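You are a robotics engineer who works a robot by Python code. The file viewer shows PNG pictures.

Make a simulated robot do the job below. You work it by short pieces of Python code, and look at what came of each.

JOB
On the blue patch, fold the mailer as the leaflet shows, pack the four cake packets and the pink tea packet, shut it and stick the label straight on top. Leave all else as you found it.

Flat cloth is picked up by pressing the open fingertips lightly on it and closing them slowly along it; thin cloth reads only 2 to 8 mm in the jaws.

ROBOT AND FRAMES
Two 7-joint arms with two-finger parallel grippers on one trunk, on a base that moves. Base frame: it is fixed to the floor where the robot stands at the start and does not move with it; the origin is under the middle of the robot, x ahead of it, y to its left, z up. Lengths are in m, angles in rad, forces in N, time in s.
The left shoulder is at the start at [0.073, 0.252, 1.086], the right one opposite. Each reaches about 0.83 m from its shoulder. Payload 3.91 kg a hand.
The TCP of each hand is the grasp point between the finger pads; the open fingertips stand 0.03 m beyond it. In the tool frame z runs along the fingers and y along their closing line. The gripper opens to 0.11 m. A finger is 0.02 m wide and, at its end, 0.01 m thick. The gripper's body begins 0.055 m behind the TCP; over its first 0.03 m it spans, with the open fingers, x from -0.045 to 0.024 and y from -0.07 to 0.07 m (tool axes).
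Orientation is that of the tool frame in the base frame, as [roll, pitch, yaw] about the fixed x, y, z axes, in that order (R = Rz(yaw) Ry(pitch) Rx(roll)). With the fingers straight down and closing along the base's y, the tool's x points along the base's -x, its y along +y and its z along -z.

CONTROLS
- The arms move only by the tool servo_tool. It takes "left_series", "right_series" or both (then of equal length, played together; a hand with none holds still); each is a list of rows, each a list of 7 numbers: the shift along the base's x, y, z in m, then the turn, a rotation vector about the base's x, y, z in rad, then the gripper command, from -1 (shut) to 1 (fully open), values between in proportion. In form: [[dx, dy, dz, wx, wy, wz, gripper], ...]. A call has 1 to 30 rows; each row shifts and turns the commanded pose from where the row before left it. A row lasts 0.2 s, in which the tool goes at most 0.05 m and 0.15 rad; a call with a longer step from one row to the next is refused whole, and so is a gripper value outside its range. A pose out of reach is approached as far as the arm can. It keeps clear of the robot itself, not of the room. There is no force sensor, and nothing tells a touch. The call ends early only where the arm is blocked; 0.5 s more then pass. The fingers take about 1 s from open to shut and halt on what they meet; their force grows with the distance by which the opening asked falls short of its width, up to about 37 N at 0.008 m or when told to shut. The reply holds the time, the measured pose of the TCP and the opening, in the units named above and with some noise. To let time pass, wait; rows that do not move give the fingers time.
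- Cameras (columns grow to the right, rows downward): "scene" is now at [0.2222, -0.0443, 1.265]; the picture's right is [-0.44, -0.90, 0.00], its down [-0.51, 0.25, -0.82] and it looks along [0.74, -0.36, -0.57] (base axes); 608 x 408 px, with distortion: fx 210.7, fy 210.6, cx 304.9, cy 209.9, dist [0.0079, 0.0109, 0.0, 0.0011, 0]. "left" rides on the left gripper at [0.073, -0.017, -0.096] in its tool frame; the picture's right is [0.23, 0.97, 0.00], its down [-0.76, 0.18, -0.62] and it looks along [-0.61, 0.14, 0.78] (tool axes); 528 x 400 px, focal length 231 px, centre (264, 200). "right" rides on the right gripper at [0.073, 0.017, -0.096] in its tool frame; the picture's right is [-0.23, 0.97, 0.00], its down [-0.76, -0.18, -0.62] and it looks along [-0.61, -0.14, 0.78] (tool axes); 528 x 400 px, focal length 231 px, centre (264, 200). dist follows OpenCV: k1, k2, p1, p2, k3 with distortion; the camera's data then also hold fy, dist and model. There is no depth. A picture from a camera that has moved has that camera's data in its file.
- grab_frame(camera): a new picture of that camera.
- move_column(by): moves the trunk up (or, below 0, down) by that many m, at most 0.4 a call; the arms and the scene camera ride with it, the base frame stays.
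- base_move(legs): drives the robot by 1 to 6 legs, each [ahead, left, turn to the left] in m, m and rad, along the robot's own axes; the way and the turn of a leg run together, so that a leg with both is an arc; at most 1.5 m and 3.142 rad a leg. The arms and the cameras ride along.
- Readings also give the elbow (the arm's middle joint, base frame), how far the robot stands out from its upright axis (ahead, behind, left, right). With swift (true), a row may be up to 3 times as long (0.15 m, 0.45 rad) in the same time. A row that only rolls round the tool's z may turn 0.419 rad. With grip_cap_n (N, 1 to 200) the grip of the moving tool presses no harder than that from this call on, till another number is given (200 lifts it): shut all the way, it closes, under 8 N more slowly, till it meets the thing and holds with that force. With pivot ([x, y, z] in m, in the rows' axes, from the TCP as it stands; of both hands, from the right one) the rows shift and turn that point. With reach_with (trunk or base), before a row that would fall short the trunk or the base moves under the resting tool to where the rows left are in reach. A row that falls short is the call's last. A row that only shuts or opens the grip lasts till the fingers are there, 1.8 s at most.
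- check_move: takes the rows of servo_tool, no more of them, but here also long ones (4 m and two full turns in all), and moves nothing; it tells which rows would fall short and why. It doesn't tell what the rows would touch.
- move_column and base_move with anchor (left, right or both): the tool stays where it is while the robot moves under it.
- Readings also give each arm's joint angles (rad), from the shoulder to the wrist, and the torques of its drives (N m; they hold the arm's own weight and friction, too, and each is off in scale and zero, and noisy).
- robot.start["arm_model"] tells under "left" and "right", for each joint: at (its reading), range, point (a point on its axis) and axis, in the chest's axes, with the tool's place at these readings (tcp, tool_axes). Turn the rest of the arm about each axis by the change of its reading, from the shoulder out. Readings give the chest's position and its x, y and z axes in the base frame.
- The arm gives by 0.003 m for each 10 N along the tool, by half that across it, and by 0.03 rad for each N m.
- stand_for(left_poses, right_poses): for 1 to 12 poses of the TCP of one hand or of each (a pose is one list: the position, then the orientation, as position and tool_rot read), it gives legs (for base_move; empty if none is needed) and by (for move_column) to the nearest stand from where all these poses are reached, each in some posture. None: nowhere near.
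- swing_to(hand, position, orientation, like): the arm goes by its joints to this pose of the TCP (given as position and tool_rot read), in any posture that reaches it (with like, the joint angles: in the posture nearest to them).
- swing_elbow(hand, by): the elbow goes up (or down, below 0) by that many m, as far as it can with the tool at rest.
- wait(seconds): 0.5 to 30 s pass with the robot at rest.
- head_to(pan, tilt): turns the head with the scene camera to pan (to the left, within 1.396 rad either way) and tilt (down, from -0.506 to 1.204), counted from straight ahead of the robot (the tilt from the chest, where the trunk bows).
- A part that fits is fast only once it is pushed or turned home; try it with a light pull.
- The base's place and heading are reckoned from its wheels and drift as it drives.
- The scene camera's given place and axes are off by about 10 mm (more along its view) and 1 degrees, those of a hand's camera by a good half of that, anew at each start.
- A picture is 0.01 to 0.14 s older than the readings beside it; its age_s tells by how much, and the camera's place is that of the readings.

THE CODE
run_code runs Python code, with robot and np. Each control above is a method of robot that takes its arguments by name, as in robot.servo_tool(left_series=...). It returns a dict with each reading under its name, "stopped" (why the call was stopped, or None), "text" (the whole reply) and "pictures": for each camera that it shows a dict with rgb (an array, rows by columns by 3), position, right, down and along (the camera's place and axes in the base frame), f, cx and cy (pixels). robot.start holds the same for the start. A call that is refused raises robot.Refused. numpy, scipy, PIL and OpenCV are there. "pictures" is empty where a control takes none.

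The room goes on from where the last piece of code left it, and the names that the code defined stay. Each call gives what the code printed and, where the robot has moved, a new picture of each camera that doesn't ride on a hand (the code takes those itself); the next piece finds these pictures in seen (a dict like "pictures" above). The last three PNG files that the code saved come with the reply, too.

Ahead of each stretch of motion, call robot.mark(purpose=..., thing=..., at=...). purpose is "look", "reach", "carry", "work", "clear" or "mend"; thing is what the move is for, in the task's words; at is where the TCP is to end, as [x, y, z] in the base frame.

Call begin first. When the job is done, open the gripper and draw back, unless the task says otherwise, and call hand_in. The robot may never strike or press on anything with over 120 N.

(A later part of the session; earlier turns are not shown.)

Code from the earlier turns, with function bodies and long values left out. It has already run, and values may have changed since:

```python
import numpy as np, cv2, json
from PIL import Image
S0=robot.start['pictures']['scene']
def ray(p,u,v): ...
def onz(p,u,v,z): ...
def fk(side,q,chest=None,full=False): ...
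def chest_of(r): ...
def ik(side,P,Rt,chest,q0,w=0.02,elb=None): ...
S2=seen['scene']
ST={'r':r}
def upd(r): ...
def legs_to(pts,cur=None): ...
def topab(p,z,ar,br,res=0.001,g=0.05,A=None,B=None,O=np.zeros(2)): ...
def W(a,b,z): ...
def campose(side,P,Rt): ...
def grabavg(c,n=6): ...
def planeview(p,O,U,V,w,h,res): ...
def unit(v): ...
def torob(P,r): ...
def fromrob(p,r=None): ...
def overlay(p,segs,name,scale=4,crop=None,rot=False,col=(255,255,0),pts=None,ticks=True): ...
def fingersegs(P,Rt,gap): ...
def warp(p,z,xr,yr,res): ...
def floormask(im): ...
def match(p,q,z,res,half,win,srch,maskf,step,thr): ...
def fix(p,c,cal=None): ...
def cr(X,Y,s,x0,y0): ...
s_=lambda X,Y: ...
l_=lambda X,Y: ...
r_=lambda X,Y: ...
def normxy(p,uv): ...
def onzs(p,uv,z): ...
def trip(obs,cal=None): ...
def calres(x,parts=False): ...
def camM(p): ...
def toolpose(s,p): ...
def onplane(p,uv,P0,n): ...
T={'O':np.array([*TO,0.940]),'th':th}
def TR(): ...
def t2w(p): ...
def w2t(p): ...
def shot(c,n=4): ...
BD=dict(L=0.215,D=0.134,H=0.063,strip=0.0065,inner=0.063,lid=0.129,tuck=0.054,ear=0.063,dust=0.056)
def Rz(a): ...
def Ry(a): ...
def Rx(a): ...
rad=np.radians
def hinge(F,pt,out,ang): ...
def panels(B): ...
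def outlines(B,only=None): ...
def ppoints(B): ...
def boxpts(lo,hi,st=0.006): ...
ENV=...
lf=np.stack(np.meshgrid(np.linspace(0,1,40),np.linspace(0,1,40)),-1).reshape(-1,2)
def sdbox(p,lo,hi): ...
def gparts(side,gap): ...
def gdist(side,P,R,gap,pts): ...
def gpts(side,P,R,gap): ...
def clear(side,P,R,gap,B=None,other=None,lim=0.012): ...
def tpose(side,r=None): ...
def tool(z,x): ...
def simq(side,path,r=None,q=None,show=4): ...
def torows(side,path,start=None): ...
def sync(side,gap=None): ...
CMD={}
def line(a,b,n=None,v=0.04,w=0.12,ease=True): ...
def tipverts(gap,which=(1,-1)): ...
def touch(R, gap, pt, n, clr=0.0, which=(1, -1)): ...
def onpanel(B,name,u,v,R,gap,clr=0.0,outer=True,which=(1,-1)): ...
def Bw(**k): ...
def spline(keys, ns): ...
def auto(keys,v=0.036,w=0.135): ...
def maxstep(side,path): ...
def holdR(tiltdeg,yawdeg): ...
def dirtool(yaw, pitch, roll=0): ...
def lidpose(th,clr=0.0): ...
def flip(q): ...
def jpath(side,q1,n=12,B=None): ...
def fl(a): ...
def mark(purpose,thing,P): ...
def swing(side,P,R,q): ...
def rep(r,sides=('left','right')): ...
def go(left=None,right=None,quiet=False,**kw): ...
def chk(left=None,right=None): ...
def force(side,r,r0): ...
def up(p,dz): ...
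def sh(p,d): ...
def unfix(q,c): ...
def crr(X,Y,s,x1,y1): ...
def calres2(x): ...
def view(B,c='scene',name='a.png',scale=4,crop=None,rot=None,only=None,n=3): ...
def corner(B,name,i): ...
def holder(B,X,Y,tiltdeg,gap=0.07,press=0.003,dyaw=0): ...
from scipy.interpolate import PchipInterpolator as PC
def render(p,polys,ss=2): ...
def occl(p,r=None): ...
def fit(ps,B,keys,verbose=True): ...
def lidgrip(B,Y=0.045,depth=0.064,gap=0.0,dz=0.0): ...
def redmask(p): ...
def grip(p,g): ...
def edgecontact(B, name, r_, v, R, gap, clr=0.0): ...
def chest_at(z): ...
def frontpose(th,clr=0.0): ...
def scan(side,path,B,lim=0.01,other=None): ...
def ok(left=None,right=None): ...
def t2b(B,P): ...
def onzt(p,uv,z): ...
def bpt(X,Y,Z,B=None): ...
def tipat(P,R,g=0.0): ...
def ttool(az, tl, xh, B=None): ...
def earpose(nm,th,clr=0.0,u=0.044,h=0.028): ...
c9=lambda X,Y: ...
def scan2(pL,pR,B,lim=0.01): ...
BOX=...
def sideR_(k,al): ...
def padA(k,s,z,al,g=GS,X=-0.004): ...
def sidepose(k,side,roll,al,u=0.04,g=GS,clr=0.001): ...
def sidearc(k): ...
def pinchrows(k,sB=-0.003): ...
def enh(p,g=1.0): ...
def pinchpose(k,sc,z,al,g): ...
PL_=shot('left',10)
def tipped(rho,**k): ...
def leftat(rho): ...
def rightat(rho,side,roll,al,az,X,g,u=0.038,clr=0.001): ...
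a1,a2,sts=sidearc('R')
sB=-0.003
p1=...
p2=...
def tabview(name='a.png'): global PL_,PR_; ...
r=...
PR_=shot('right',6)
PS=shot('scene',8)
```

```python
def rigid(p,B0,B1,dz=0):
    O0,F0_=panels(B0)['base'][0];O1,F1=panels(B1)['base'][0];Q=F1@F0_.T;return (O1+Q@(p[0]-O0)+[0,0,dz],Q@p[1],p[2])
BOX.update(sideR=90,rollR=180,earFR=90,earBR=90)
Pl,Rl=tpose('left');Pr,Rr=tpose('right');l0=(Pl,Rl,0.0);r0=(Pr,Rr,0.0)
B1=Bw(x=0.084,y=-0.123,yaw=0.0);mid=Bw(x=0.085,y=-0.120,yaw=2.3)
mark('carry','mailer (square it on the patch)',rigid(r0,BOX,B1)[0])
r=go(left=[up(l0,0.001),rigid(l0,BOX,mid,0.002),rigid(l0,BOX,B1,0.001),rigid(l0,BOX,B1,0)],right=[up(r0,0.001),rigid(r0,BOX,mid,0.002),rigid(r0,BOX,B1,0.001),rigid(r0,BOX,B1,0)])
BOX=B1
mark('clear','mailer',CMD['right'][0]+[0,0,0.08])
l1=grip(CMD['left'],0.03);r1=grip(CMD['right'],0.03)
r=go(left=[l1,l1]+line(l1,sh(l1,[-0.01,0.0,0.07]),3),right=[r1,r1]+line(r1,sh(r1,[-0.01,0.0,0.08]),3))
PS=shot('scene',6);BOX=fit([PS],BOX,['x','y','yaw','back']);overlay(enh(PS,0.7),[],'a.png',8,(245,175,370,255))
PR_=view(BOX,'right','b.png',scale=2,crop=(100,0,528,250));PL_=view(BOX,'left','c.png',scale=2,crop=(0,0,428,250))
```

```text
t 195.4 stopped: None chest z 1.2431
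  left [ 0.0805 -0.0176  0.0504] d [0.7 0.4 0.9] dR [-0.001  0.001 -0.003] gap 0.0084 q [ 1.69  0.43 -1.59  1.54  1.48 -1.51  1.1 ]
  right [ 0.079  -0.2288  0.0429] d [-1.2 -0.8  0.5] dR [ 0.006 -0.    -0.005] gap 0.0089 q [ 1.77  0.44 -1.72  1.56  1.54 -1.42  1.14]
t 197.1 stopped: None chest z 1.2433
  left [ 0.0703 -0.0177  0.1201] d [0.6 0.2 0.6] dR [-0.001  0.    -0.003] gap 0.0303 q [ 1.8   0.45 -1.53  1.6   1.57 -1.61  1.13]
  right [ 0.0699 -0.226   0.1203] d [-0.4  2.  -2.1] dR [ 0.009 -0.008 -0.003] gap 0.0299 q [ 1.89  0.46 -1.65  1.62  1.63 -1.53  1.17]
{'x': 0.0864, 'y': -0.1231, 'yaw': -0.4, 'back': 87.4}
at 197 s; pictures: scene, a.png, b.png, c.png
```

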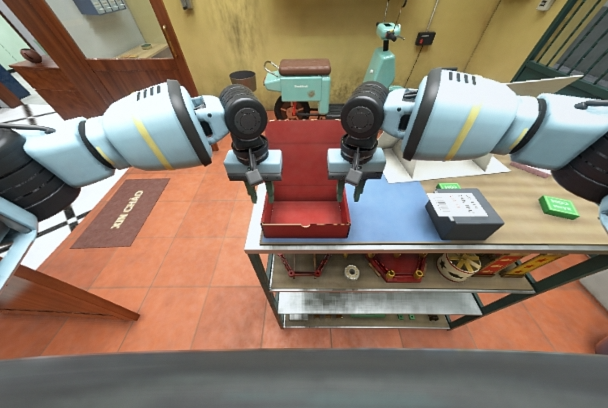

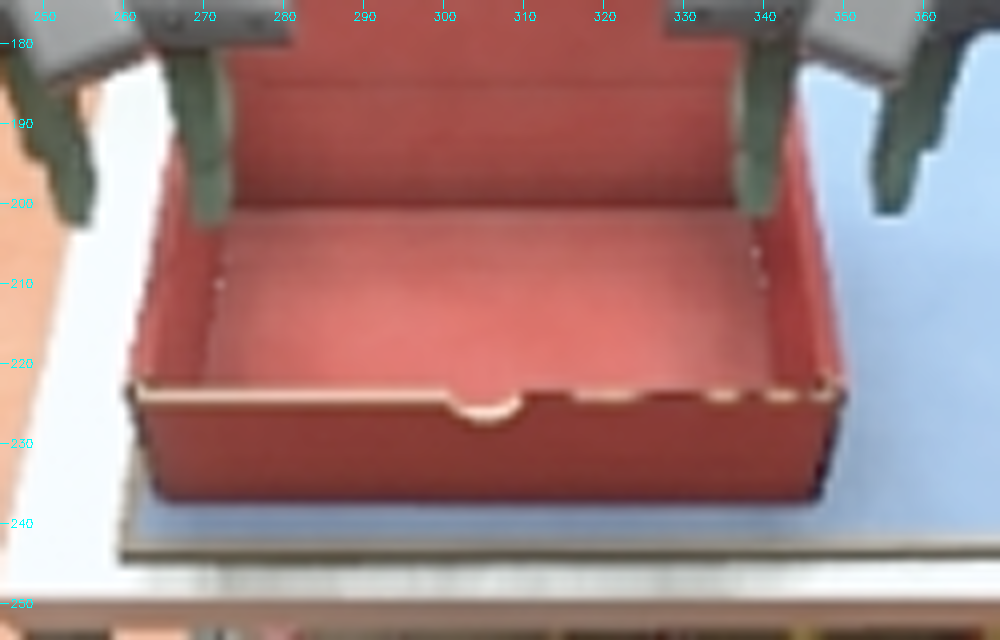

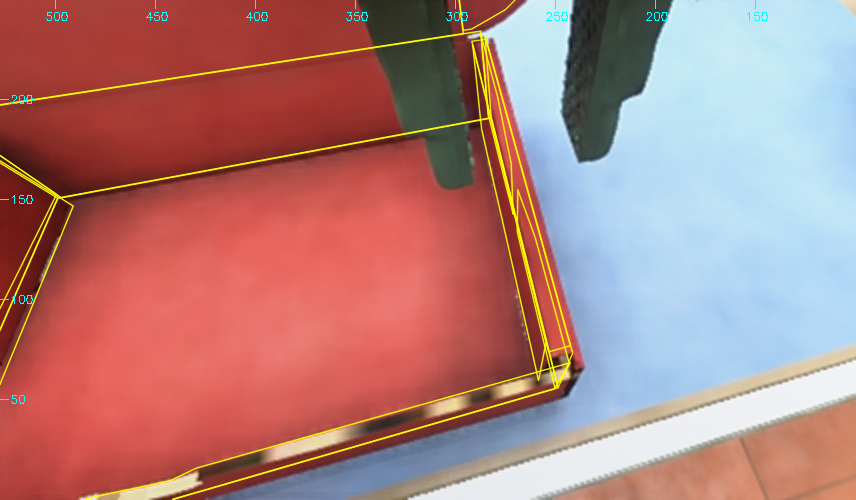

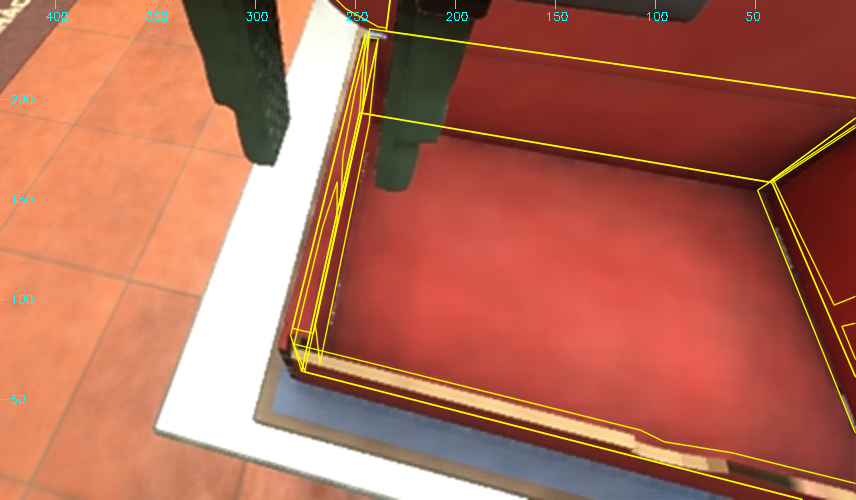

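```python
BOX['x']=0.0838
S0c=fix(S0,'scene');S2c=fix(S2,'scene')
def vheight(p,top,bot):
    b=onz(p,*bot,0.9445);o,d=ray(p,*top);t=np.linalg.norm(b[:2]-o[:2])/np.linalg.norm(d[:2]);return o[2]+t*d[2]-0.9445
def sides(P): P=np.array(P);return np.linalg.norm(P-np.roll(P,1,0),axis=1).round(4)
overlay(S2c,[],'a.png',8,(420,240,560,325))
PS=shot('scene',8);overlay(PS,[],'b.png',8,(420,125,590,230))
```

```text
at 197 s; pictures: a.png, b.png
```

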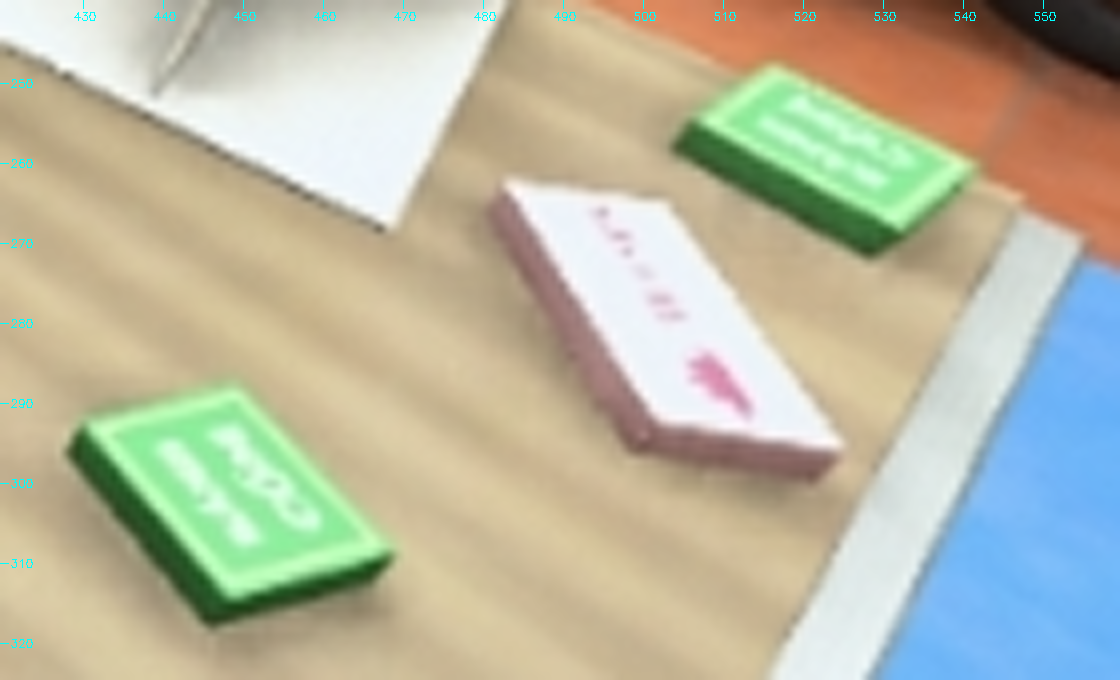

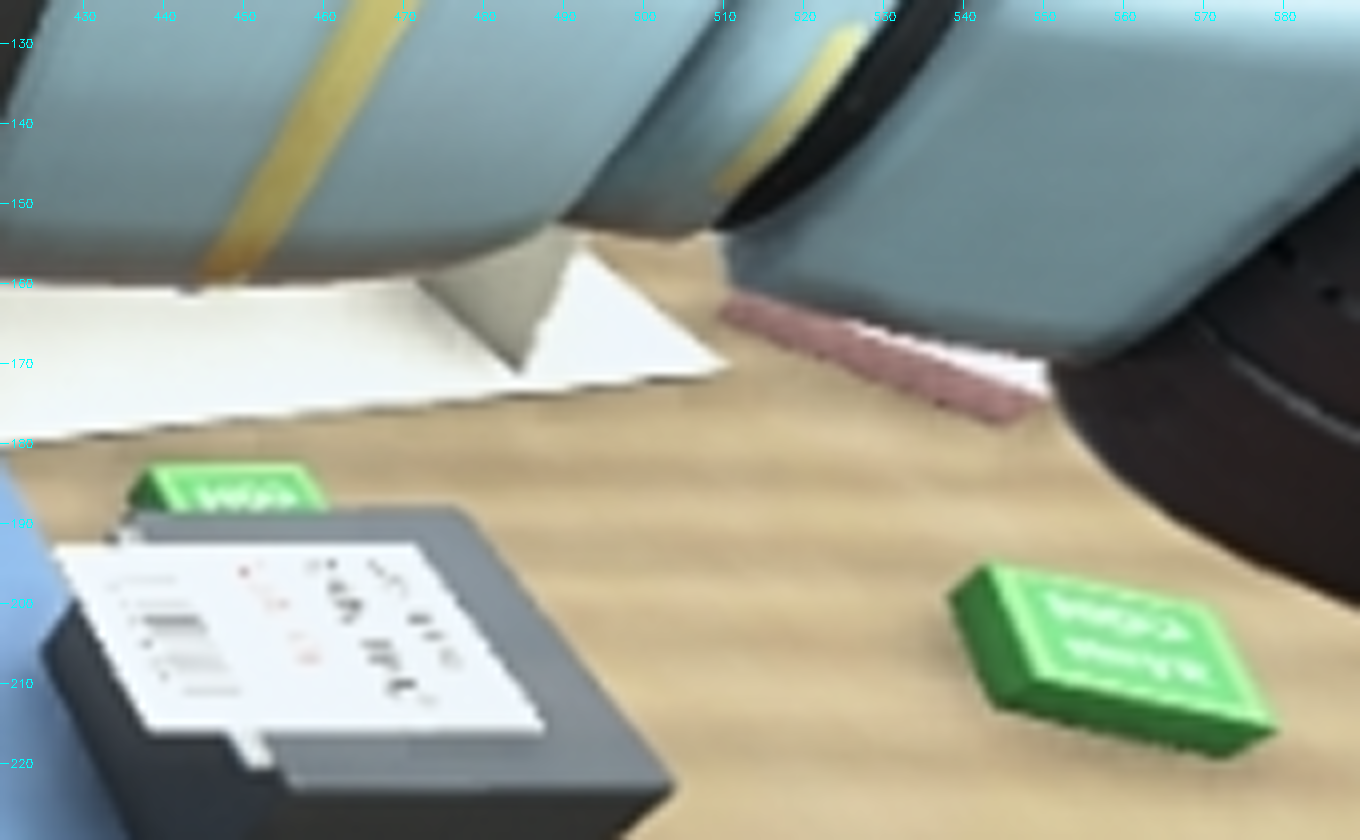

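```python
c8=lambda X,Y:cr(X,Y,8,420,240);d8=lambda X,Y:cr(X,Y,8,420,125)
print('h cake',vheight(S2c,c8(226,599),c8(211,629)),vheight(S2c,c8(896,229),c8(873,259)),vheight(PS,d8(1030,679),d8(993,709)),'h tea',vheight(S2c,c8(657,421),c8(634,453)),vheight(S2c,c8(845,446),c8(818,483)))
hc,ht=0.016,0.019
cN=[onz(S2c,*c8(*k),0.9445+hc) for k in [(82,421),(236,384),(398,553),(226,599)]];cF=[onz(S2c,*c8(*k),0.9445+hc) for k in [(692,117),(772,62),(980,169),(896,229)]];tea=[onz(S2c,*c8(*k),0.9445+ht) for k in [(501,179),(668,202),(845,446),(657,421)]]
print(sides(cN),sides(cF),sides(tea))
cN2=np.array([onzt(PS,d8(*k),hc) for k in [(985,563),(1207,600),(1279,731),(1030,679)]]);print(cN2.mean(0),sides(cN2))
def cy(P):
    P=np.array(P);e=P[1]-P[0]+P[2]-P[3];f=P[3]-P[0]+P[2]-P[1];a=np.arctan2(e[1],e[0]);b=np.arctan2(f[1],f[0]);return P.mean(0).round(4),np.degrees(a).round(1),np.degrees(b).round(1)
print(cy(cN2));[print(cy(w2t(np.array(k)))) for k in (cN,cF,tea)]
print(onzt(PS,d8(150,463),hc),onzt(PS,d8(303,463),hc),'leaflet base',onzt(PS,d8(731,366),0.002),w2t(onz(S2c,*c8(390,230),0.946)),'table corner',w2t(onz(S2c,*c8(1020,198),0.9445)))
```

```text
h cake 0.015315844331521333 0.015553517830396824 0.015286570989138881 h tea 0.016479305608745887 0.01812379372018802
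[0.0599 0.0586 0.0596 0.0607] [0.0595 0.0602 0.0608 0.0597] [0.1009 0.052  0.0985 0.0504]
[ 0.11   -0.8316  0.016 ] [0.0611 0.061  0.0646 0.0621]
(array([ 0.11  , -0.8316,  0.016 ]), np.float64(-110.5), np.float64(155.9))
(array([ 0.0818, -0.821 ,  0.016 ]), np.float64(-25.3), np.float64(-115.3))
(array([ 0.4026, -0.8988,  0.016 ]), np.float64(-10.6), np.float64(-101.6))
(array([ 0.2621, -0.8817,  0.019 ]), np.float64(-49.3), np.float64(-141.1))
[ 0.2085 -0.5446  0.016 ] [ 0.2074 -0.6034  0.016 ] leaflet base [ 0.2794 -0.8205  0.002 ] [ 0.2489 -0.8135  0.0015] table corner [ 0.4443 -0.9488  0.    ]
at 197 s; pictures: none, as the robot has not moved
```

```python
ITEMS={'c4':dict(c=np.array([0.373,-0.262]),yaw=-3,size=(0.06,0.06,0.0155)),'cD':dict(c=np.array([0.178,-0.574]),yaw=-1,size=(0.06,0.06,0.0155)),
 'cN':dict(c=np.array([0.110,-0.832]),yaw=-22,size=(0.06,0.06,0.0155)),'cF':dict(c=np.array([0.432,-0.902]),yaw=-9.5,size=(0.06,0.06,0.0155)),'tea':dict(c=np.array([0.292,-0.888]),yaw=40,size=(0.1,0.051,0.018))}
def itempts(it,z0=0.0):
    a,b,h=it['size'];return boxpts((-a/2,-b/2,0),(a/2,b/2,h))@Rz(rad(it['yaw'])).T+[*it['c'],it.get('z',z0)]
ENV.pop('cake4',None)
ENV['table']=np.r_[boxpts((0,-0.96,-0.005),(0.475,0,0),0.008),boxpts((-0.024,-0.98,-0.025),(0.46,0.036,-0.005),0.008)]
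tri_=lf[lf.sum(1)<=1]
ENV['leaflet']=np.r_[np.array([0.425,-0.375,0])+lf[:,:1]*[0.05,-0.425,0]+lf[:,1:]*[-0.135,-0.018,0.275],np.array([0.425,-0.375,0.002])+lf[:,:1]*[0.05,-0.425,0]+lf[:,1:]*[-0.2,-0.02,0],
  np.array([0.435,-0.46,0])+tri_[:,:1]*[-0.195,-0.02,0]+tri_[:,1:]*[-0.1,-0.012,0.2],np.array([0.465,-0.715,0])+tri_[:,:1]*[-0.195,-0.02,0]+tri_[:,1:]*[-0.1,-0.012,0.2]]
def pickpose(it,tl,gap,dyaw=0,z=0.002,off=0.0):
    R=holdR(tl,it['yaw']+dyaw);f=Rz(rad(it['yaw']+dyaw))@[1,0,0]
    return (touch(R,gap,np.array([*it['c'],it.get('z',0)+z])+f*off,[0,0,-1]),R,gap)
def armclear(side,q,ch,B=None):
    P,R,pts,_=fk(side,q,ch,True);e=w2t(pts[3]);w=w2t(pts[5]);s=w2t(pts[1]);o=dict(ENV)
    if B is not None:o['box']=np.concatenate(list(ppoints(B).values()))
    u=unit(e-w);C=[(w,0.058)]+[(w+u*k,rr) for k,rr in ((0.06,0.05),(0.1,0.066),(0.14,0.064),(0.18,0.055),(0.24,0.045))]+[(e,0.065),((e+s)/2,0.055)]
    return {k:round(float(min(np.linalg.norm(v-c,axis=1).min()-rr for c,rr in C)),3) for k,v in o.items() if min(np.linalg.norm(v-c,axis=1).min()-rr for c,rr in C)<0.05}
def chest_T(x,y,z,hd=0):
    zz=[1.096,1.1774,1.2597];cx=PC(zz,[0.0555,0.040,-0.012])(z);p=PC(zz,[0.5366,0.409,0.14])(z);Rb=TR()@Rz(hd);o=t2w([x,y,0]);o[2]=0
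    return o+Rb@[cx,0,z],Rb@Ry(p)
def slot(X,Y,lay,yaw=0): c=bpt(X,Y,0);return dict(c=c[:2],yaw=BOX['yaw']+yaw,z=0.0026+0.0155*lay,size=(0.06,0.06,0.0155))
chA=chest_T(-0.335,-0.31,1.14)
for nm,p in [('c4',pickpose(ITEMS['c4'],32,0.085,8)),('c4place',pickpose(slot(0.018,-0.042,0),32,0.07,0)),('cD',pickpose(ITEMS['cD'],5,0.085)),('cDplace',pickpose(slot(0.012,0.042,0),5,0.07)),('cN',pickpose(ITEMS['cN'],15,0.085)),('cNplace',pickpose(slot(0.012,0.042,1),15,0.07)),('tea',pickpose(ITEMS['tea'],25,0.08)),('cF',pickpose(ITEMS['cF'],32,0.085))]:
    q,e,e2,pts=ik('right',t2w(p[0]),TR()@p[1],chA,[1.9,0.3,-1.4,1.2,1.5,-1.3,1.2]);print(nm,q.round(2),round(e,3),armclear('right',q,chA,BOX),[k for k in clear('right',*p,BOX,lim=0.015).split() if 'tip/table' not in k and 'tip/base' not in k])
```

```text
c4 [ 2.09 -0.06 -1.62  0.93  1.17 -1.22  0.98] 0.0 {'box': 0.02} []
c4place [ 2.14 -0.2  -1.6   1.68  1.12 -1.69  1.88] 0.0 {} ['finger/earFR:14.2', 'body/earFR:4.9', 'finger/earBR:14.2', 'body/sideR:3.4', 'finger/stripR:9.2', 'body/stripR:3.4', 'tip/innerR:14.2', 'finger/innerR:9.2', 'body/innerR:3.5']
cD [ 2.03  0.91 -1.43  1.87  1.52 -1.64  0.97] 0.0 {} []
cDplace [ 2.16 -0.4  -1.57  1.11  1.59 -1.53  1.52] 0.01 {'box': 0.029} ['finger/earFL:14.7', 'finger/earBL:14.2', 'finger/stripL:9.2', 'tip/innerL:14.2', 'finger/innerL:9.2']
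cN [ 1.94  1.57 -1.36  1.95  1.43 -1.47  0.76] 0.0 {} []
cNplace [ 2.21 -0.4  -1.57  1.22  1.46 -1.54  1.62] 0.008 {} ['finger/earFL:14.2', 'finger/earBL:14.2', 'finger/stripL:9.2', 'tip/innerL:14.2', 'finger/innerL:9.2']
tea [ 1.94  0.98 -1.19  0.7   1.68 -1.47 -1.01] 0.0 {} []
cF [ 2.03  0.59 -1.34  0.19  1.49 -1.   -0.27] 0.015 {'leaflet': 0.037} []
at 197 s; pictures: none, as the robot has not moved
```

```python
sync('left',0.03);sync('right',0.03)
PARKL=(np.array([-0.05,0.13,0.085]),holdR(22,-35),0.0)
RDY=(np.array([0.12,-0.345,0.15]),holdR(22,10),0.085)
pL=auto([CMD['left'],PARKL],v=0.036);pR=auto([CMD['right'],(np.array([0.07,-0.29,0.14]),holdR(12,5),0.06),RDY],v=0.034)
pL,pR=scan2(pL,pR,BOX,0.015)
for z in (1.243,1.14):
    for s,p in (('left',PARKL),('right',RDY)):
        q,e,e2,_=ik(s,t2w(p[0]),TR()@p[1],chest_T(-0.34,-0.28,z),ST['r'][s+'_joint angles']);print(z,s,q.round(2),round(e,4))
if ok(left=pL,right=pR):
    mark('reach','cake packet behind the mailer',pickpose(ITEMS['c4'],30,0.085,8)[0])
    r=go(left=pL,right=pR)
    tg=t2w([-0.34,-0.28,0]);L=legs_to([(tg[0],tg[1],T['th'])]);print(L)
    r=upd(robot.base_move(legs=L,anchor='both'));rep(r);print(w2t([*r['robot x, y, heading'][:2],0]),r['robot x, y, heading'][2]-T['th'])
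    r=upd(robot.move_column(by=-0.10,anchor='both'));rep(r);print(r['stands out'],r['chest position'])
```

```text
(np.float64(0.032), np.float64(0.119), 6) (np.float64(0.037), np.float64(0.107), 6)
1.243 left [ 1.76  1.87 -1.68  2.39  1.51 -1.1  -0.09] 0.0
1.243 right [ 1.93  0.48 -1.64  1.95  1.32 -1.42  1.33] 0.0
1.14 left [ 2.24  1.99 -1.4   2.47  1.84 -1.46 -0.1 ] 0.0
1.14 right [ 2.31  0.48 -1.41  2.02  1.53 -1.65  1.36] 0.0
t 198.8 stopped: None chest z 1.2431
  left [-0.0456  0.1319  0.0858] d [4.4 1.9 0.8] dR [ 0.    -0.     0.001] gap 0.0001 q [ 1.65  1.25 -1.54  2.37  1.27 -1.2   0.55]
  right [ 0.1198 -0.3443  0.151 ] d [-0.2  0.7  1. ] dR [-0.004 -0.002 -0.001] gap 0.0848 q [ 1.92  0.82 -1.64  1.8   1.38 -1.31  0.85]
[[0.08115578559071454, -0.1574734020498219, -0.007625206525681882]]
t 203.1 stopped: None chest z 1.2425
  left [-0.0492  0.1282  0.0838] d [ 0.8 -1.8 -1.2] dR [-0.001  0.002  0.005] gap 0.0001 q [ 1.66  1.88 -1.59  2.39  1.53 -1.06 -0.1 ]
  right [ 0.116  -0.3491  0.1517] d [-4.  -4.1  1.7] dR [-0.007 -0.002 -0.001] gap 0.0848 q [ 1.96  0.48 -1.65  1.97  1.33 -1.42  1.34]
[-0.34   -0.2854 -0.9445] -0.00737479347431802
t 205.3 stopped: None chest z 1.1376
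  left [-0.0484  0.1277  0.0848] d [ 1.6 -2.3 -0.2] dR [-0.001  0.002  0.005] gap 0.0001 q [ 1.92  2.02 -1.16  2.46  1.89 -1.33 -0.14]
  right [ 0.1167 -0.3496  0.1532] d [-3.3 -4.6  3.2] dR [-0.004 -0.001 -0.002] gap 0.0848 q [ 2.33  0.48 -1.4   2.01  1.54 -1.66  1.37]
[0.484, 0.294, 0.635, 0.441] [0.4032, 0.5141, 1.1376]
at 205 s; pictures: scene
```

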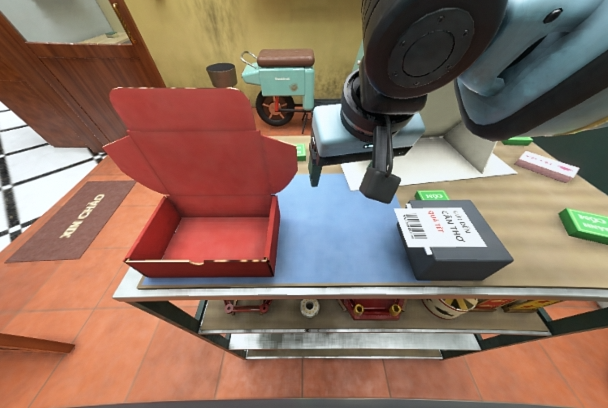

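```python
def itemlines(it):
    a,b,h=it['size'];z=it.get('z',0);c=np.array([(-a/2,-b/2),(a/2,-b/2),(a/2,b/2),(-a/2,b/2),(-a/2,-b/2)])@Rz(rad(it['yaw']))[:2,:2].T+it['c']
    return [t2w(np.c_[c,np.full(5,z+h)])]
def envlines():
    return [t2w([(0,-0.95,0),(0,0,0),(0.475,0,0)]),t2w([(0.123,-0.477,0),(0.0055,-0.477,0),(0.0055,-0.585,0)]),t2w([(0.29,-0.393,0.275),(0.425,-0.375,0),(0.225,-0.395,0),(0.275,-0.82,0)])]+[l for it in ITEMS.values() for l in itemlines(it)]
sync('left',0.0);sync('right',0.085)
PS=shot('scene',6);PR_=shot('right',6)
B1=fit([PS],BOX,['x','y','yaw','back'])
overlay(PS,envlines()+outlines(BOX,['base','lid','front']),'a.png',2.8,(90,80,608,310));overlay(PR_,envlines(),'b.png',2.4,(60,90,528,290),rot=True)
```

```text
{'x': 0.0849, 'y': -0.1204, 'yaw': -0.6, 'back': 88.0}
at 205 s; pictures: a.png, b.png
```

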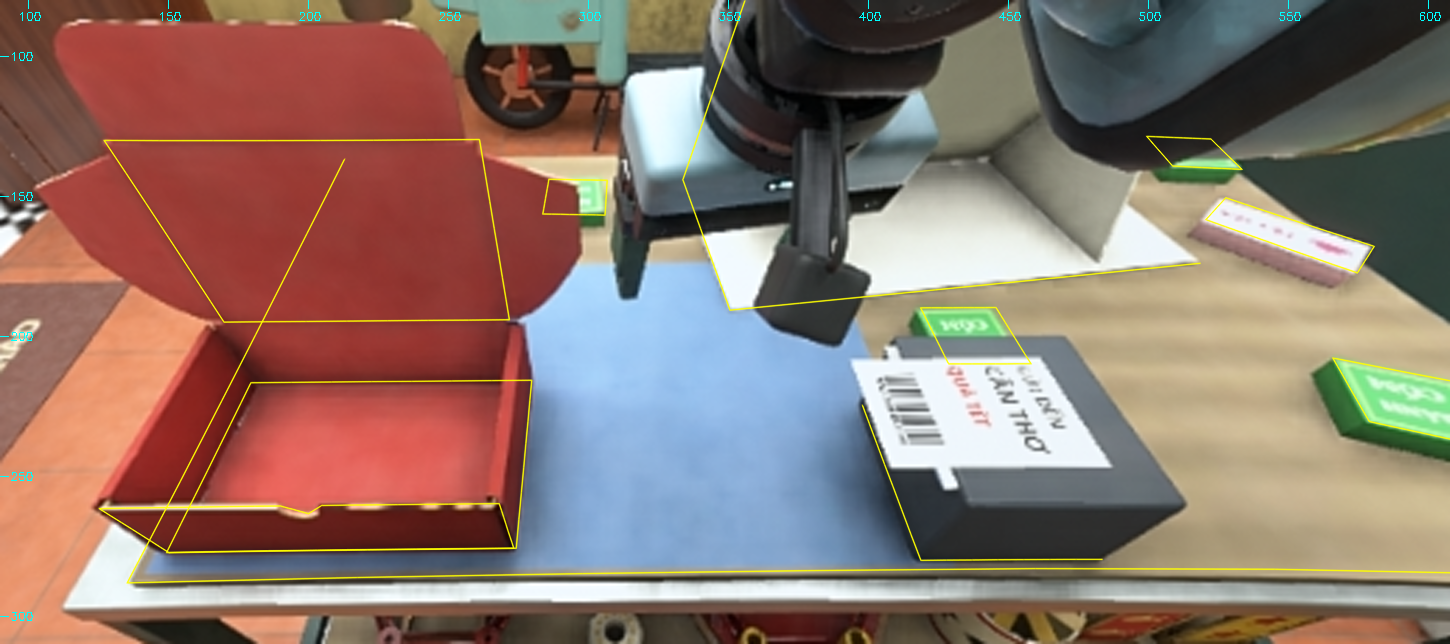

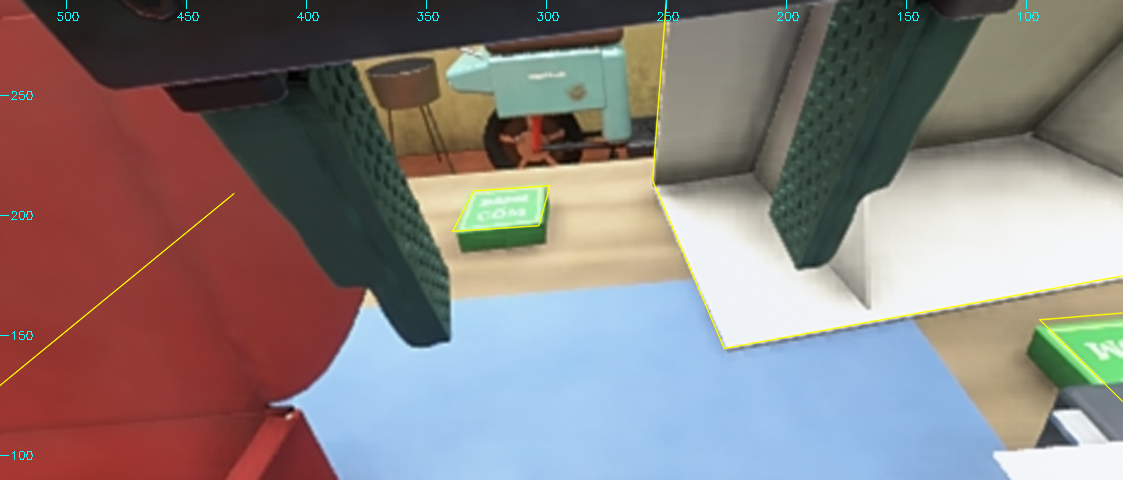

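```python
BOX.update(x=0.0835,y=-0.1215,yaw=-0.6,back=87.5)
cc=np.array([onzt(PR_,crr(*k,2.4,528,290),0.0155) for k in [(457,233),(473,190),(551,185),(546,227)]]);print(cy(cc),sides(cc))
ITEMS['c4'].update(c=cc.mean(0)[:2],yaw=-4)
PK=pickpose(ITEMS['c4'],30,0.085,6)
pR=auto([CMD['right'],(np.array([0.22,-0.30,0.12]),PK[1],0.085),(PK[0]+[-0.04,-0.004,0.055],PK[1],0.085)],v=0.034)
dn=line(pR[-1],PK,3)
qs=simq('right',pR+dn,show=0);ch=chest_of(ST['r'])
for i,(k,p) in enumerate(zip(qs,pR+dn)): print(i,k[0].round(2),round(k[1],3),armclear('right',k[0],ch,BOX),clear('right',*p,BOX,lim=0.02))
print(ok(right=pR+dn))
```

```text
(array([ 0.3715, -0.2645,  0.0155]), np.float64(1.2), np.float64(-93.1)) [0.0613 0.0641 0.0617 0.0633]
0 [ 2.31  0.42 -1.44  1.94  1.46 -1.63  1.37] 0.0 {} tip/dustR:5.2 finger/dustR:10.5
1 [ 2.3   0.37 -1.47  1.85  1.4  -1.6   1.36] 0.0 {} tip/dustR:1.3 finger/dustR:-6.1 body/dustR:14.1
2 [ 2.28  0.33 -1.5   1.77  1.33 -1.57  1.36] 0.0 {} finger/dustR:0.3 body/dustR:-6.1
3 [ 2.27  0.28 -1.53  1.68  1.28 -1.54  1.36] 0.0 {'box': 0.047} body/lid:11.8 body/tuck:14.8 body/dustR:-2.1
4 [ 2.25  0.23 -1.55  1.56  1.26 -1.5   1.3 ] 0.0 {'box': 0.03} body/lid:15.4 body/tuck:17.9 body/dustR:3.8 cam/dustR:3.1
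5 [ 2.23  0.18 -1.56  1.44  1.25 -1.46  1.24] 0.0 {'box': 0.02} wrist/lid:17.9 wrist/tuck:18.9 body/dustR:18.9 cam/dustR:-15.4 wrist/dustR:18.1
6 [ 2.21  0.13 -1.57  1.31  1.24 -1.42  1.17] 0.0 {'box': 0.019} cam/lid:17.5 wrist/lid:19.5 wrist/tuck:12.4 cam/dustR:-15.6
7 [ 2.19  0.07 -1.57  1.18  1.23 -1.38  1.1 ] 0.0 {'box': 0.027} cam/lid:12.3 wrist/tuck:13.2 cam/dustR:2.2
8 [ 2.16  0.05 -1.59  1.11  1.22 -1.35  1.07] 0.0 {'box': 0.034} cam/lid:17.7 wrist/tuck:14.6 cam/dustR:14.0
9 [ 2.12  0.01 -1.6   1.01  1.21 -1.29  1.02] 0.0 {'box': 0.025} tip/table:18.3
10 [ 2.1  -0.02 -1.61  0.93  1.2  -1.26  0.98] 0.0 {'box': 0.018} tip/table:2.3
True
at 205 s; pictures: scene
```

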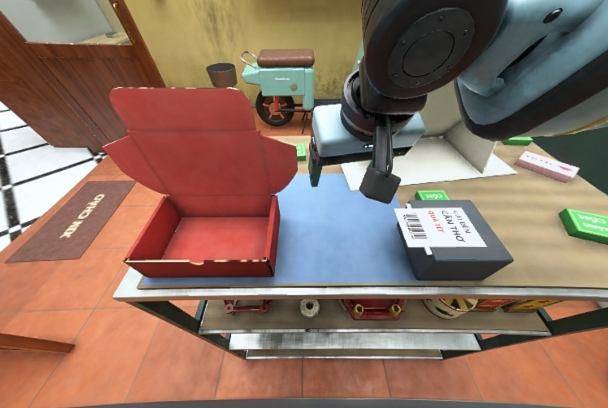

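```python
PK=pickpose(ITEMS['c4'],30,0.085,8)
V1=(np.array([0.20,-0.37,0.125]),holdR(26,16),0.085);V2=(np.array([0.285,-0.335,0.095]),holdR(28,20),0.085);V3=(np.array([0.335,-0.28,0.065]),holdR(30,13),0.085);V4=(PK[0]+[-0.008,0,0.026],PK[1],0.085)
pR=auto([CMD['right'],V1,V2,V3,V4],v=0.036);dn=line(pR[-1],PK,2)
qs=simq('right',pR+dn,show=0)
for i,(k,p) in enumerate(zip(qs,pR+dn)): print(i,round(k[1],3),armclear('right',k[0],ch,BOX),clear('right',*p,BOX,lim=0.025))
print(ok(right=pR+dn))
```

```text
0 0.0 {} 
1 0.0 {} 
2 0.0 {} 
3 0.0 {} 
4 0.0 {} 
5 0.0 {'leaflet': 0.036} body/leaflet:21.1 wrist/leaflet:21.9
6 0.0 {'leaflet': 0.032} body/leaflet:10.8 wrist/leaflet:20.2
7 0.0 {'leaflet': 0.041} body/leaflet:22.0 cam/dustR:20.9
8 0.0 {} cam/dustR:16.8
9 0.0 {'box': 0.041} 
10 0.0 {'box': 0.03} 
11 0.0 {'box': 0.025} tip/table:14.9
12 0.0 {'box': 0.021} tip/table:3.2
True
at 205 s; pictures: scene
```

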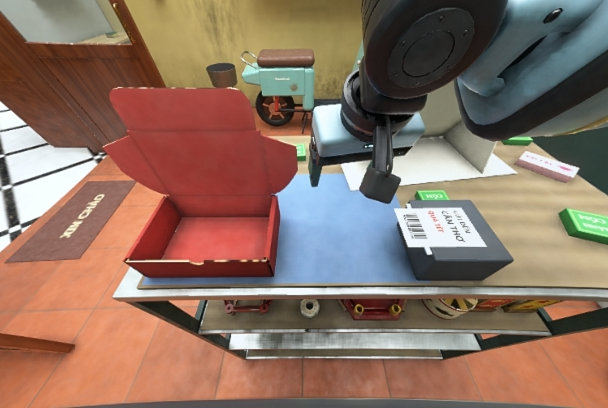

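```python
for p in pR+dn:
    print(np.round(p[0],4), np.round(p[1][:,2],3), p[2])
print(scan('right',pR+dn,BOX,0.015))
ps=shot('scene'); 
segs=outlines(BOX)+envlines()
for k,it in ITEMS.items(): segs+=itemlines(it)
overlay(ps,segs,'a.png',scale=2)
pr=shot('right')
overlay(pr,segs,'b.png',scale=2,rot=True)
```

```text
[ 0.1444 -0.3623  0.1435] [ 0.387  0.08  -0.919] 0.085
[ 0.1721 -0.3684  0.1344] [ 0.405  0.1   -0.909] 0.085
[ 0.2   -0.37   0.125] [ 0.421  0.121 -0.899] 0.085
[ 0.2298 -0.3641  0.1152] [ 0.428  0.134 -0.894] 0.085
[ 0.2599 -0.3504  0.1051] [ 0.435  0.147 -0.888] 0.085
[ 0.285 -0.335  0.095] [ 0.441  0.161 -0.883] 0.085
[ 0.3051 -0.3167  0.0838] [ 0.457  0.145 -0.877] 0.085
[ 0.3224 -0.2956  0.0726] [ 0.473  0.129 -0.872] 0.085
[ 0.335 -0.28   0.065] [ 0.487  0.112 -0.866] 0.085
[ 0.3437 -0.2709  0.0609] [ 0.495  0.074 -0.866] 0.085
[ 0.3491 -0.2655  0.0589] [ 0.499  0.035 -0.866] 0.085
[ 0.3531 -0.2655  0.0459] [ 0.499  0.035 -0.866] 0.085
[ 0.3571 -0.2655  0.0329] [ 0.499  0.035 -0.866] 0.085
right (np.float64(0.035), np.float64(0.079), 13) [(6, 'body/leaflet:10.8'), (11, 'tip/table:14.9'), (12, 'tip/table:3.2')]
None
at 205 s; pictures: a.png, b.png
```

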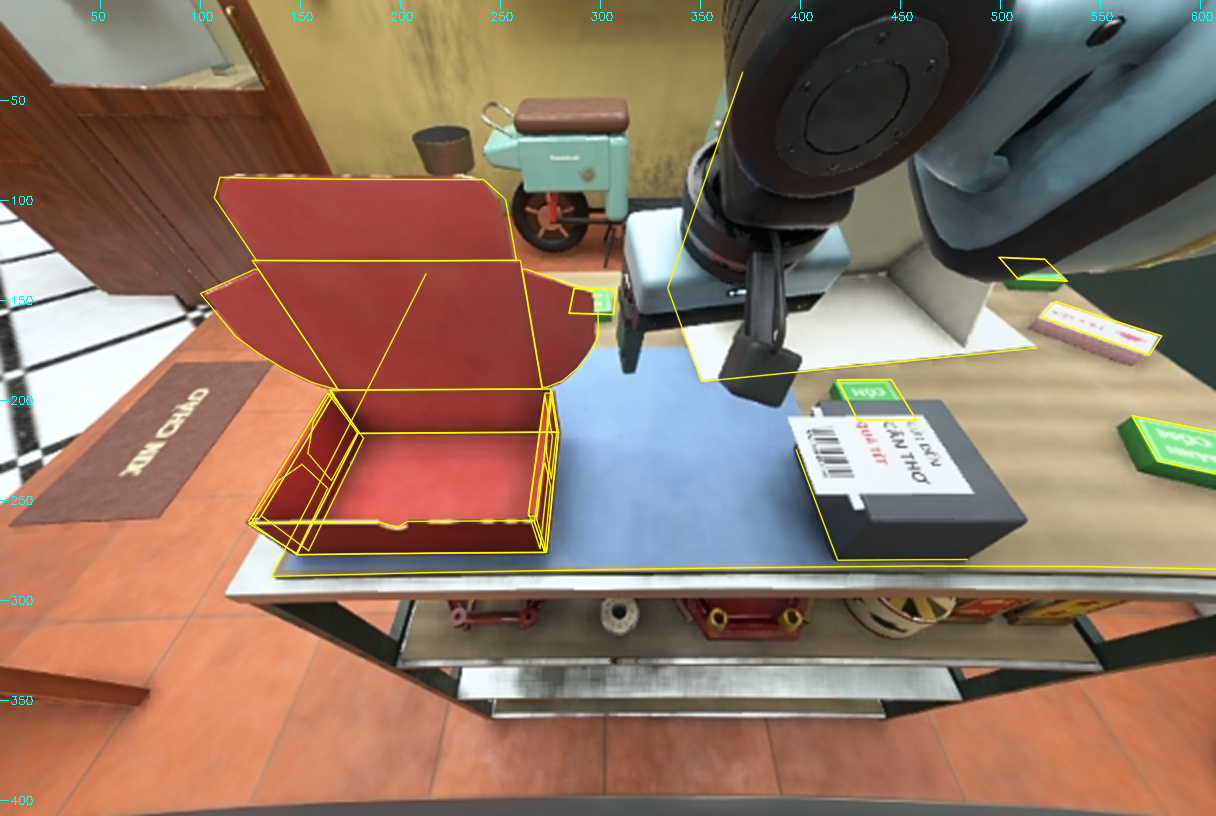

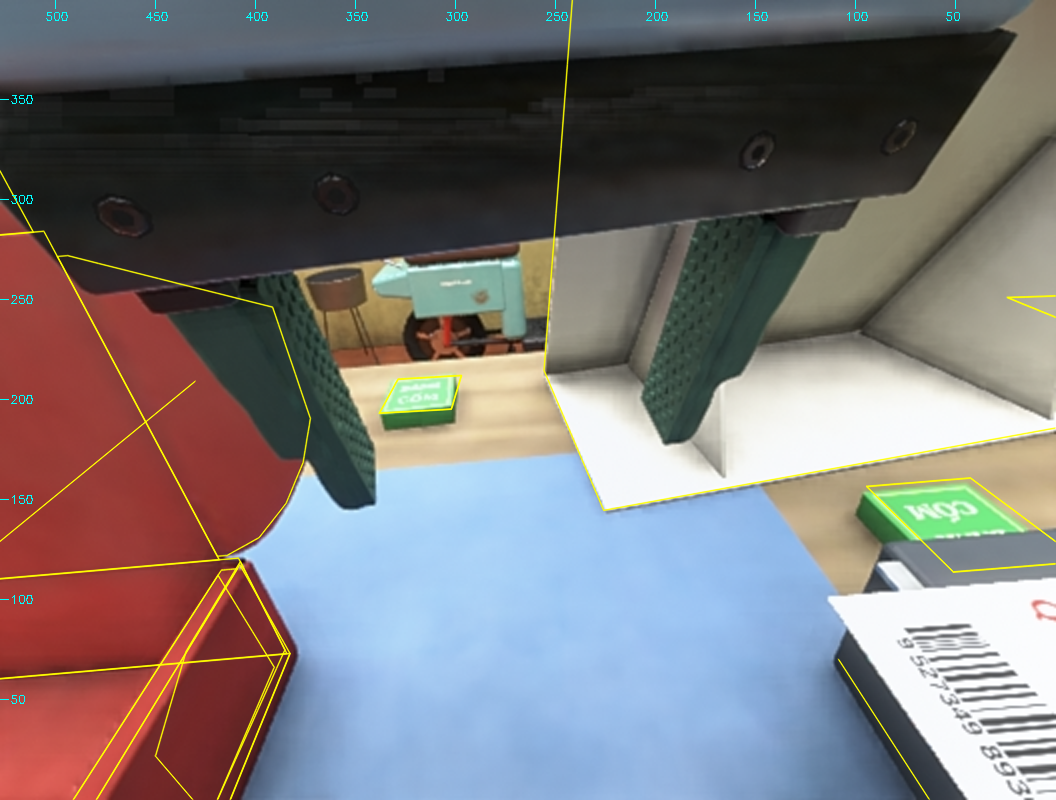

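```python
def mod(dy):
    out=[]
    for i,p in enumerate(pR):
        out.append((p[0]+np.array([0,dy[i],0]),p[1],p[2]))
    return out
for dy in ([0]*11,[0,0,0,0.001,0.003,0.005,0.005,0.003,0.001,0,0],[0,0,0.001,0.003,0.005,0.007,0.007,0.004,0.002,0,0]):
    pp=mod(dy)
    print(scan('right',pp+dn,BOX,0.02))
```

```text
right (np.float64(0.035), np.float64(0.079), 13) [(6, 'body/leaflet:10.8'), (8, 'cam/dustR:16.8'), (11, 'tip/table:14.9'), (12, 'tip/table:3.2')]
None
right (np.float64(0.035), np.float64(0.079), 13) [(6, 'body/leaflet:13.0'), (7, 'cam/dustR:18.0'), (8, 'cam/dustR:16.7'), (11, 'tip/table:14.9'), (12, 'tip/table:3.2')]
None
right (np.float64(0.035), np.float64(0.079), 13) [(6, 'body/leaflet:14.2'), (7, 'cam/dustR:17.1'), (8, 'cam/dustR:16.6'), (11, 'tip/table:14.9'), (12, 'tip/table:3.2')]
None
at 205 s; pictures: none, as the robot has not moved
```

```python
pR=mod([0,0,0.001,0.003,0.005,0.007,0.007,0.004,0.002,0,0])
print(ok(right=pR+dn))
mark('reach','cake packet (behind the box)',PK[0])
r=go(right=pR)
pr=shot('right')
overlay(pr,itemlines(ITEMS['c4'])+envlines(),'b.png',scale=2,rot=True)
```

```text
True
t 208.2 stopped: None chest z 1.1396
  right [ 0.3484 -0.264   0.0588] d [-0.7  1.4 -0.1] dR [ 0.001 -0.001  0.002] gap 0.0848 q [ 2.09  0.   -1.52  0.98  1.16 -1.32  0.95]
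at 208 s; pictures: scene, b.png
```

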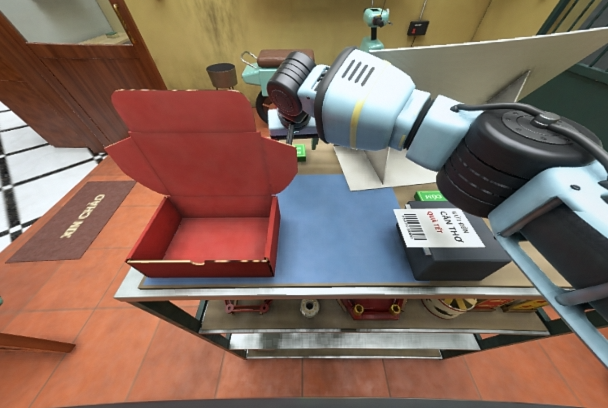

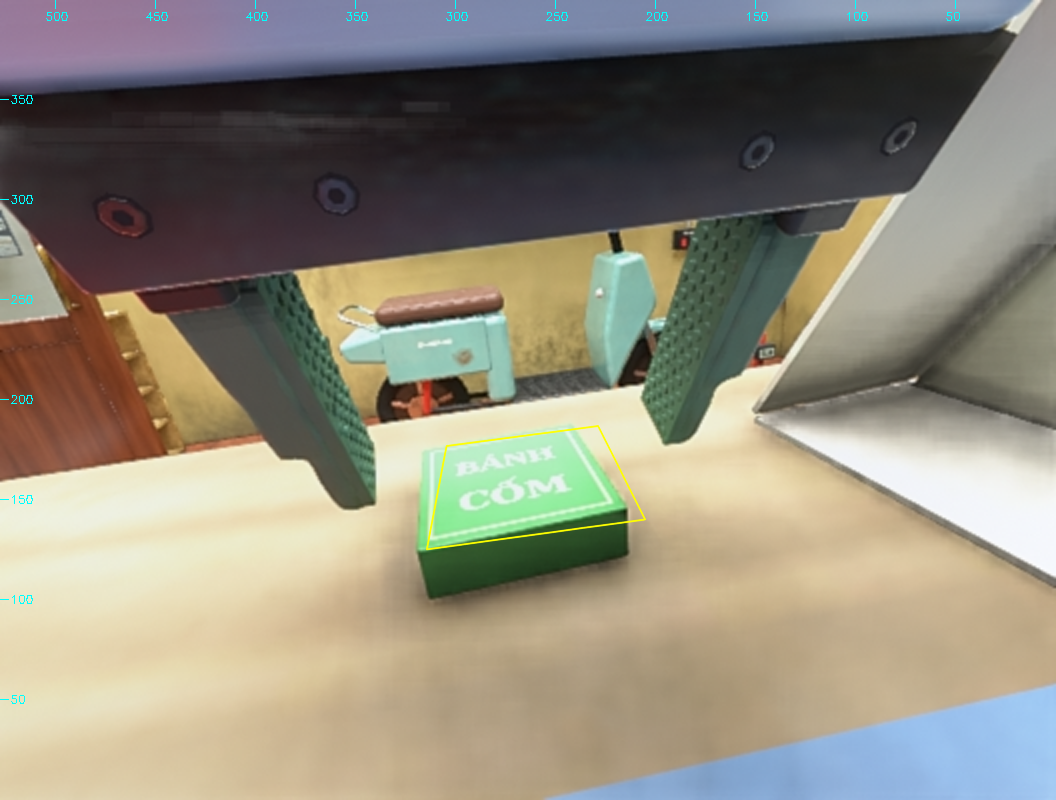

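```python
from scipy.optimize import least_squares
def itemcorn(c,yaw,size,z):
    a=np.radians(yaw); ex=np.array([np.cos(a),np.sin(a)]); ey=np.array([-np.sin(a),np.cos(a)])
    return {(sx,sy):np.r_[np.array(c)+sx*size[0]/2*ex+sy*size[1]/2*ey,z] for sx in(1,-1) for sy in (1,-1)}
top=[(423,450),(572,426),(627,509),(417,550)]
bot=[(430,599),(628,554)]
for X,Y in top: print('top',np.round(onzt(pr,crr(X,Y,2,528,400),0.0155),4))
for X,Y in bot: print('bot',np.round(onzt(pr,crr(X,Y,2,528,400),0.0),4))
```

```text
top [ 0.4028 -0.2277  0.0155]
top [ 0.4025 -0.2869  0.0155]
top [ 0.345  -0.2893  0.0155]
top [ 0.3439 -0.2299  0.0155]
bot [ 0.3417 -0.2306  0.    ]
bot [ 0.3443 -0.2889  0.    ]
at 208 s; pictures: none, as the robot has not moved
```

```python
ITEMS['c4']['c']=np.array([0.3735,-0.2585]); ITEMS['c4']['yaw']=1.5
PK=pickpose(ITEMS['c4'],30,0.085,0.5)
PK=sh(PK,[0,-0.001,0])
dn=line(CMD['right'],PK,2)
print(scan('right',dn,BOX,0.02), ok(right=dn))
r=go(right=dn+[grip(PK,0.0)],grip_cap_n=8)
pr=shot('right')
overlay(pr,itemlines(ITEMS['c4'])+envlines(),'b.png',scale=2,rot=True)
```

```text
right (np.float64(0.014), np.float64(0.017), 2) [(0, 'tip/table:14.9'), (1, 'tip/table:1.9')]
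None True
t 210.9 stopped: None chest z 1.1374
  right [ 0.3584 -0.2591  0.0311] d [-0.7  0.9 -1.8] dR [-0.001  0.001 -0.   ] gap 0.0598 q [ 2.08 -0.05 -1.57  0.89  1.17 -1.27  0.96]
at 211 s; pictures: scene, b.png
```

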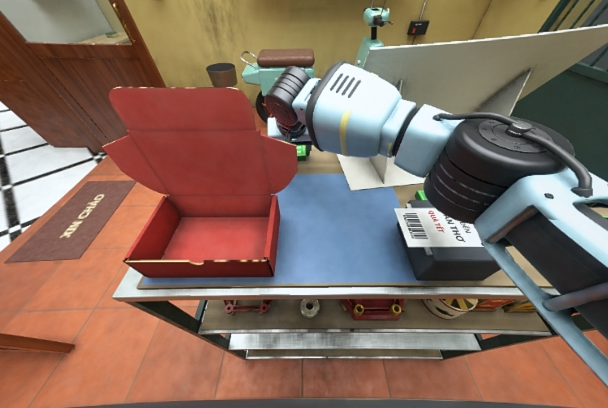

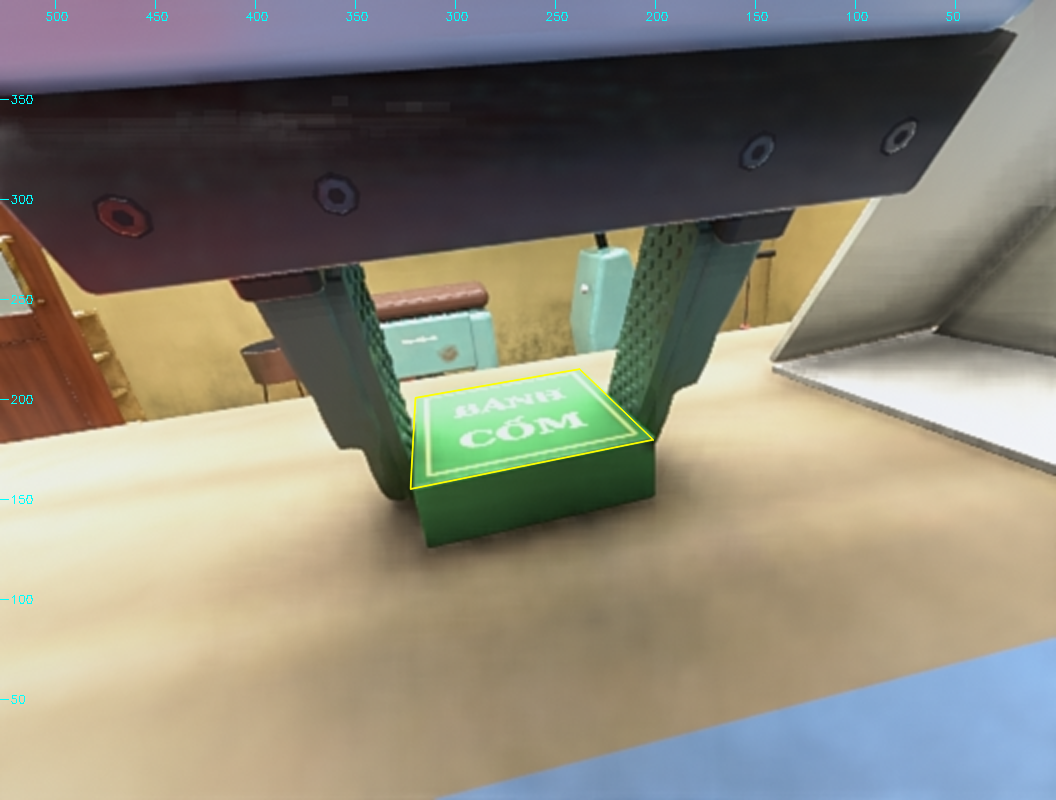

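```python
def itemrel(side,it,z0=0.0):
    P,R=tpose(side)[:2]
    a=np.radians(it['yaw']); Ri=np.array([[np.cos(a),-np.sin(a),0],[np.sin(a),np.cos(a),0],[0,0,1]])
    c=np.r_[it['c'],z0]
    return (R.T@(c-P), R.T@Ri)
print(tpose('right'))
REL=itemrel('right',ITEMS['c4'])
def placepose(rel,X,Y,z0,yaw=0,gap=0.0,B=None):
    B=B or BOX
    c=bpt(X,Y,0,B).copy(); c[2]=z0
    a=np.radians(B['yaw']+yaw); Ri=np.array([[np.cos(a),-np.sin(a),0],[np.sin(a),np.cos(a),0],[0,0,1]])
    R=Ri@rel[1].T
    return (c-R@rel[0],R,gap)
print(bpt(0,0,0), slot(0.016,-0.040,0))
for X,Y in [(0.016,-0.042),(0.02,-0.040),(0.024,-0.040)]:
    PL=placepose(REL,X,Y,0.0026+0.002)
    print(X,Y,np.round(PL[0],4),clear('right',PL[0],PL[1],0.068,BOX,None,0.02))
```

```text
(array([ 0.3584, -0.2591,  0.0311]), array([[-0.8658, -0.0347,  0.4992],
       [-0.0303,  0.9994,  0.0169],
       [-0.4995, -0.0005, -0.8663]]))
[ 0.0835 -0.1215  0.0012] {'c': array([ 0.0991, -0.1617]), 'yaw': -0.6, 'z': 0.0026, 'size': (0.06, 0.06, 0.0155)}
0.016 -0.042 [ 0.0839 -0.1637  0.0357] tip/table:6.0 tip/base:3.6 tip/earFR:20.0 finger/earFR:14.8 body/earFR:7.1 finger/earBR:15.1 finger/sideR:16.3 body/sideR:5.6 finger/stripR:9.8 body/stripR:5.6 tip/innerR:14.9 finger/innerR:9.8 body/innerR:5.6
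0.02 -0.04 [ 0.0879 -0.1617  0.0357] tip/table:4.7 tip/base:3.6 finger/earFR:16.8 body/earFR:7.2 finger/earBR:17.0 finger/sideR:18.3 body/sideR:5.6 finger/stripR:11.8 body/stripR:5.6 tip/innerR:16.9 finger/innerR:11.8 body/innerR:5.6
0.024 -0.04 [ 0.0919 -0.1618  0.0357] tip/table:6.0 tip/base:3.6 cam/front:19.9 finger/earFR:16.9 body/earFR:7.2 finger/earBR:17.0 finger/sideR:18.3 body/sideR:5.6 finger/stripR:11.8 body/stripR:5.6 tip/innerR:16.9 finger/innerR:11.8 body/innerR:5.6
at 211 s; pictures: none, as the robot has not moved
```

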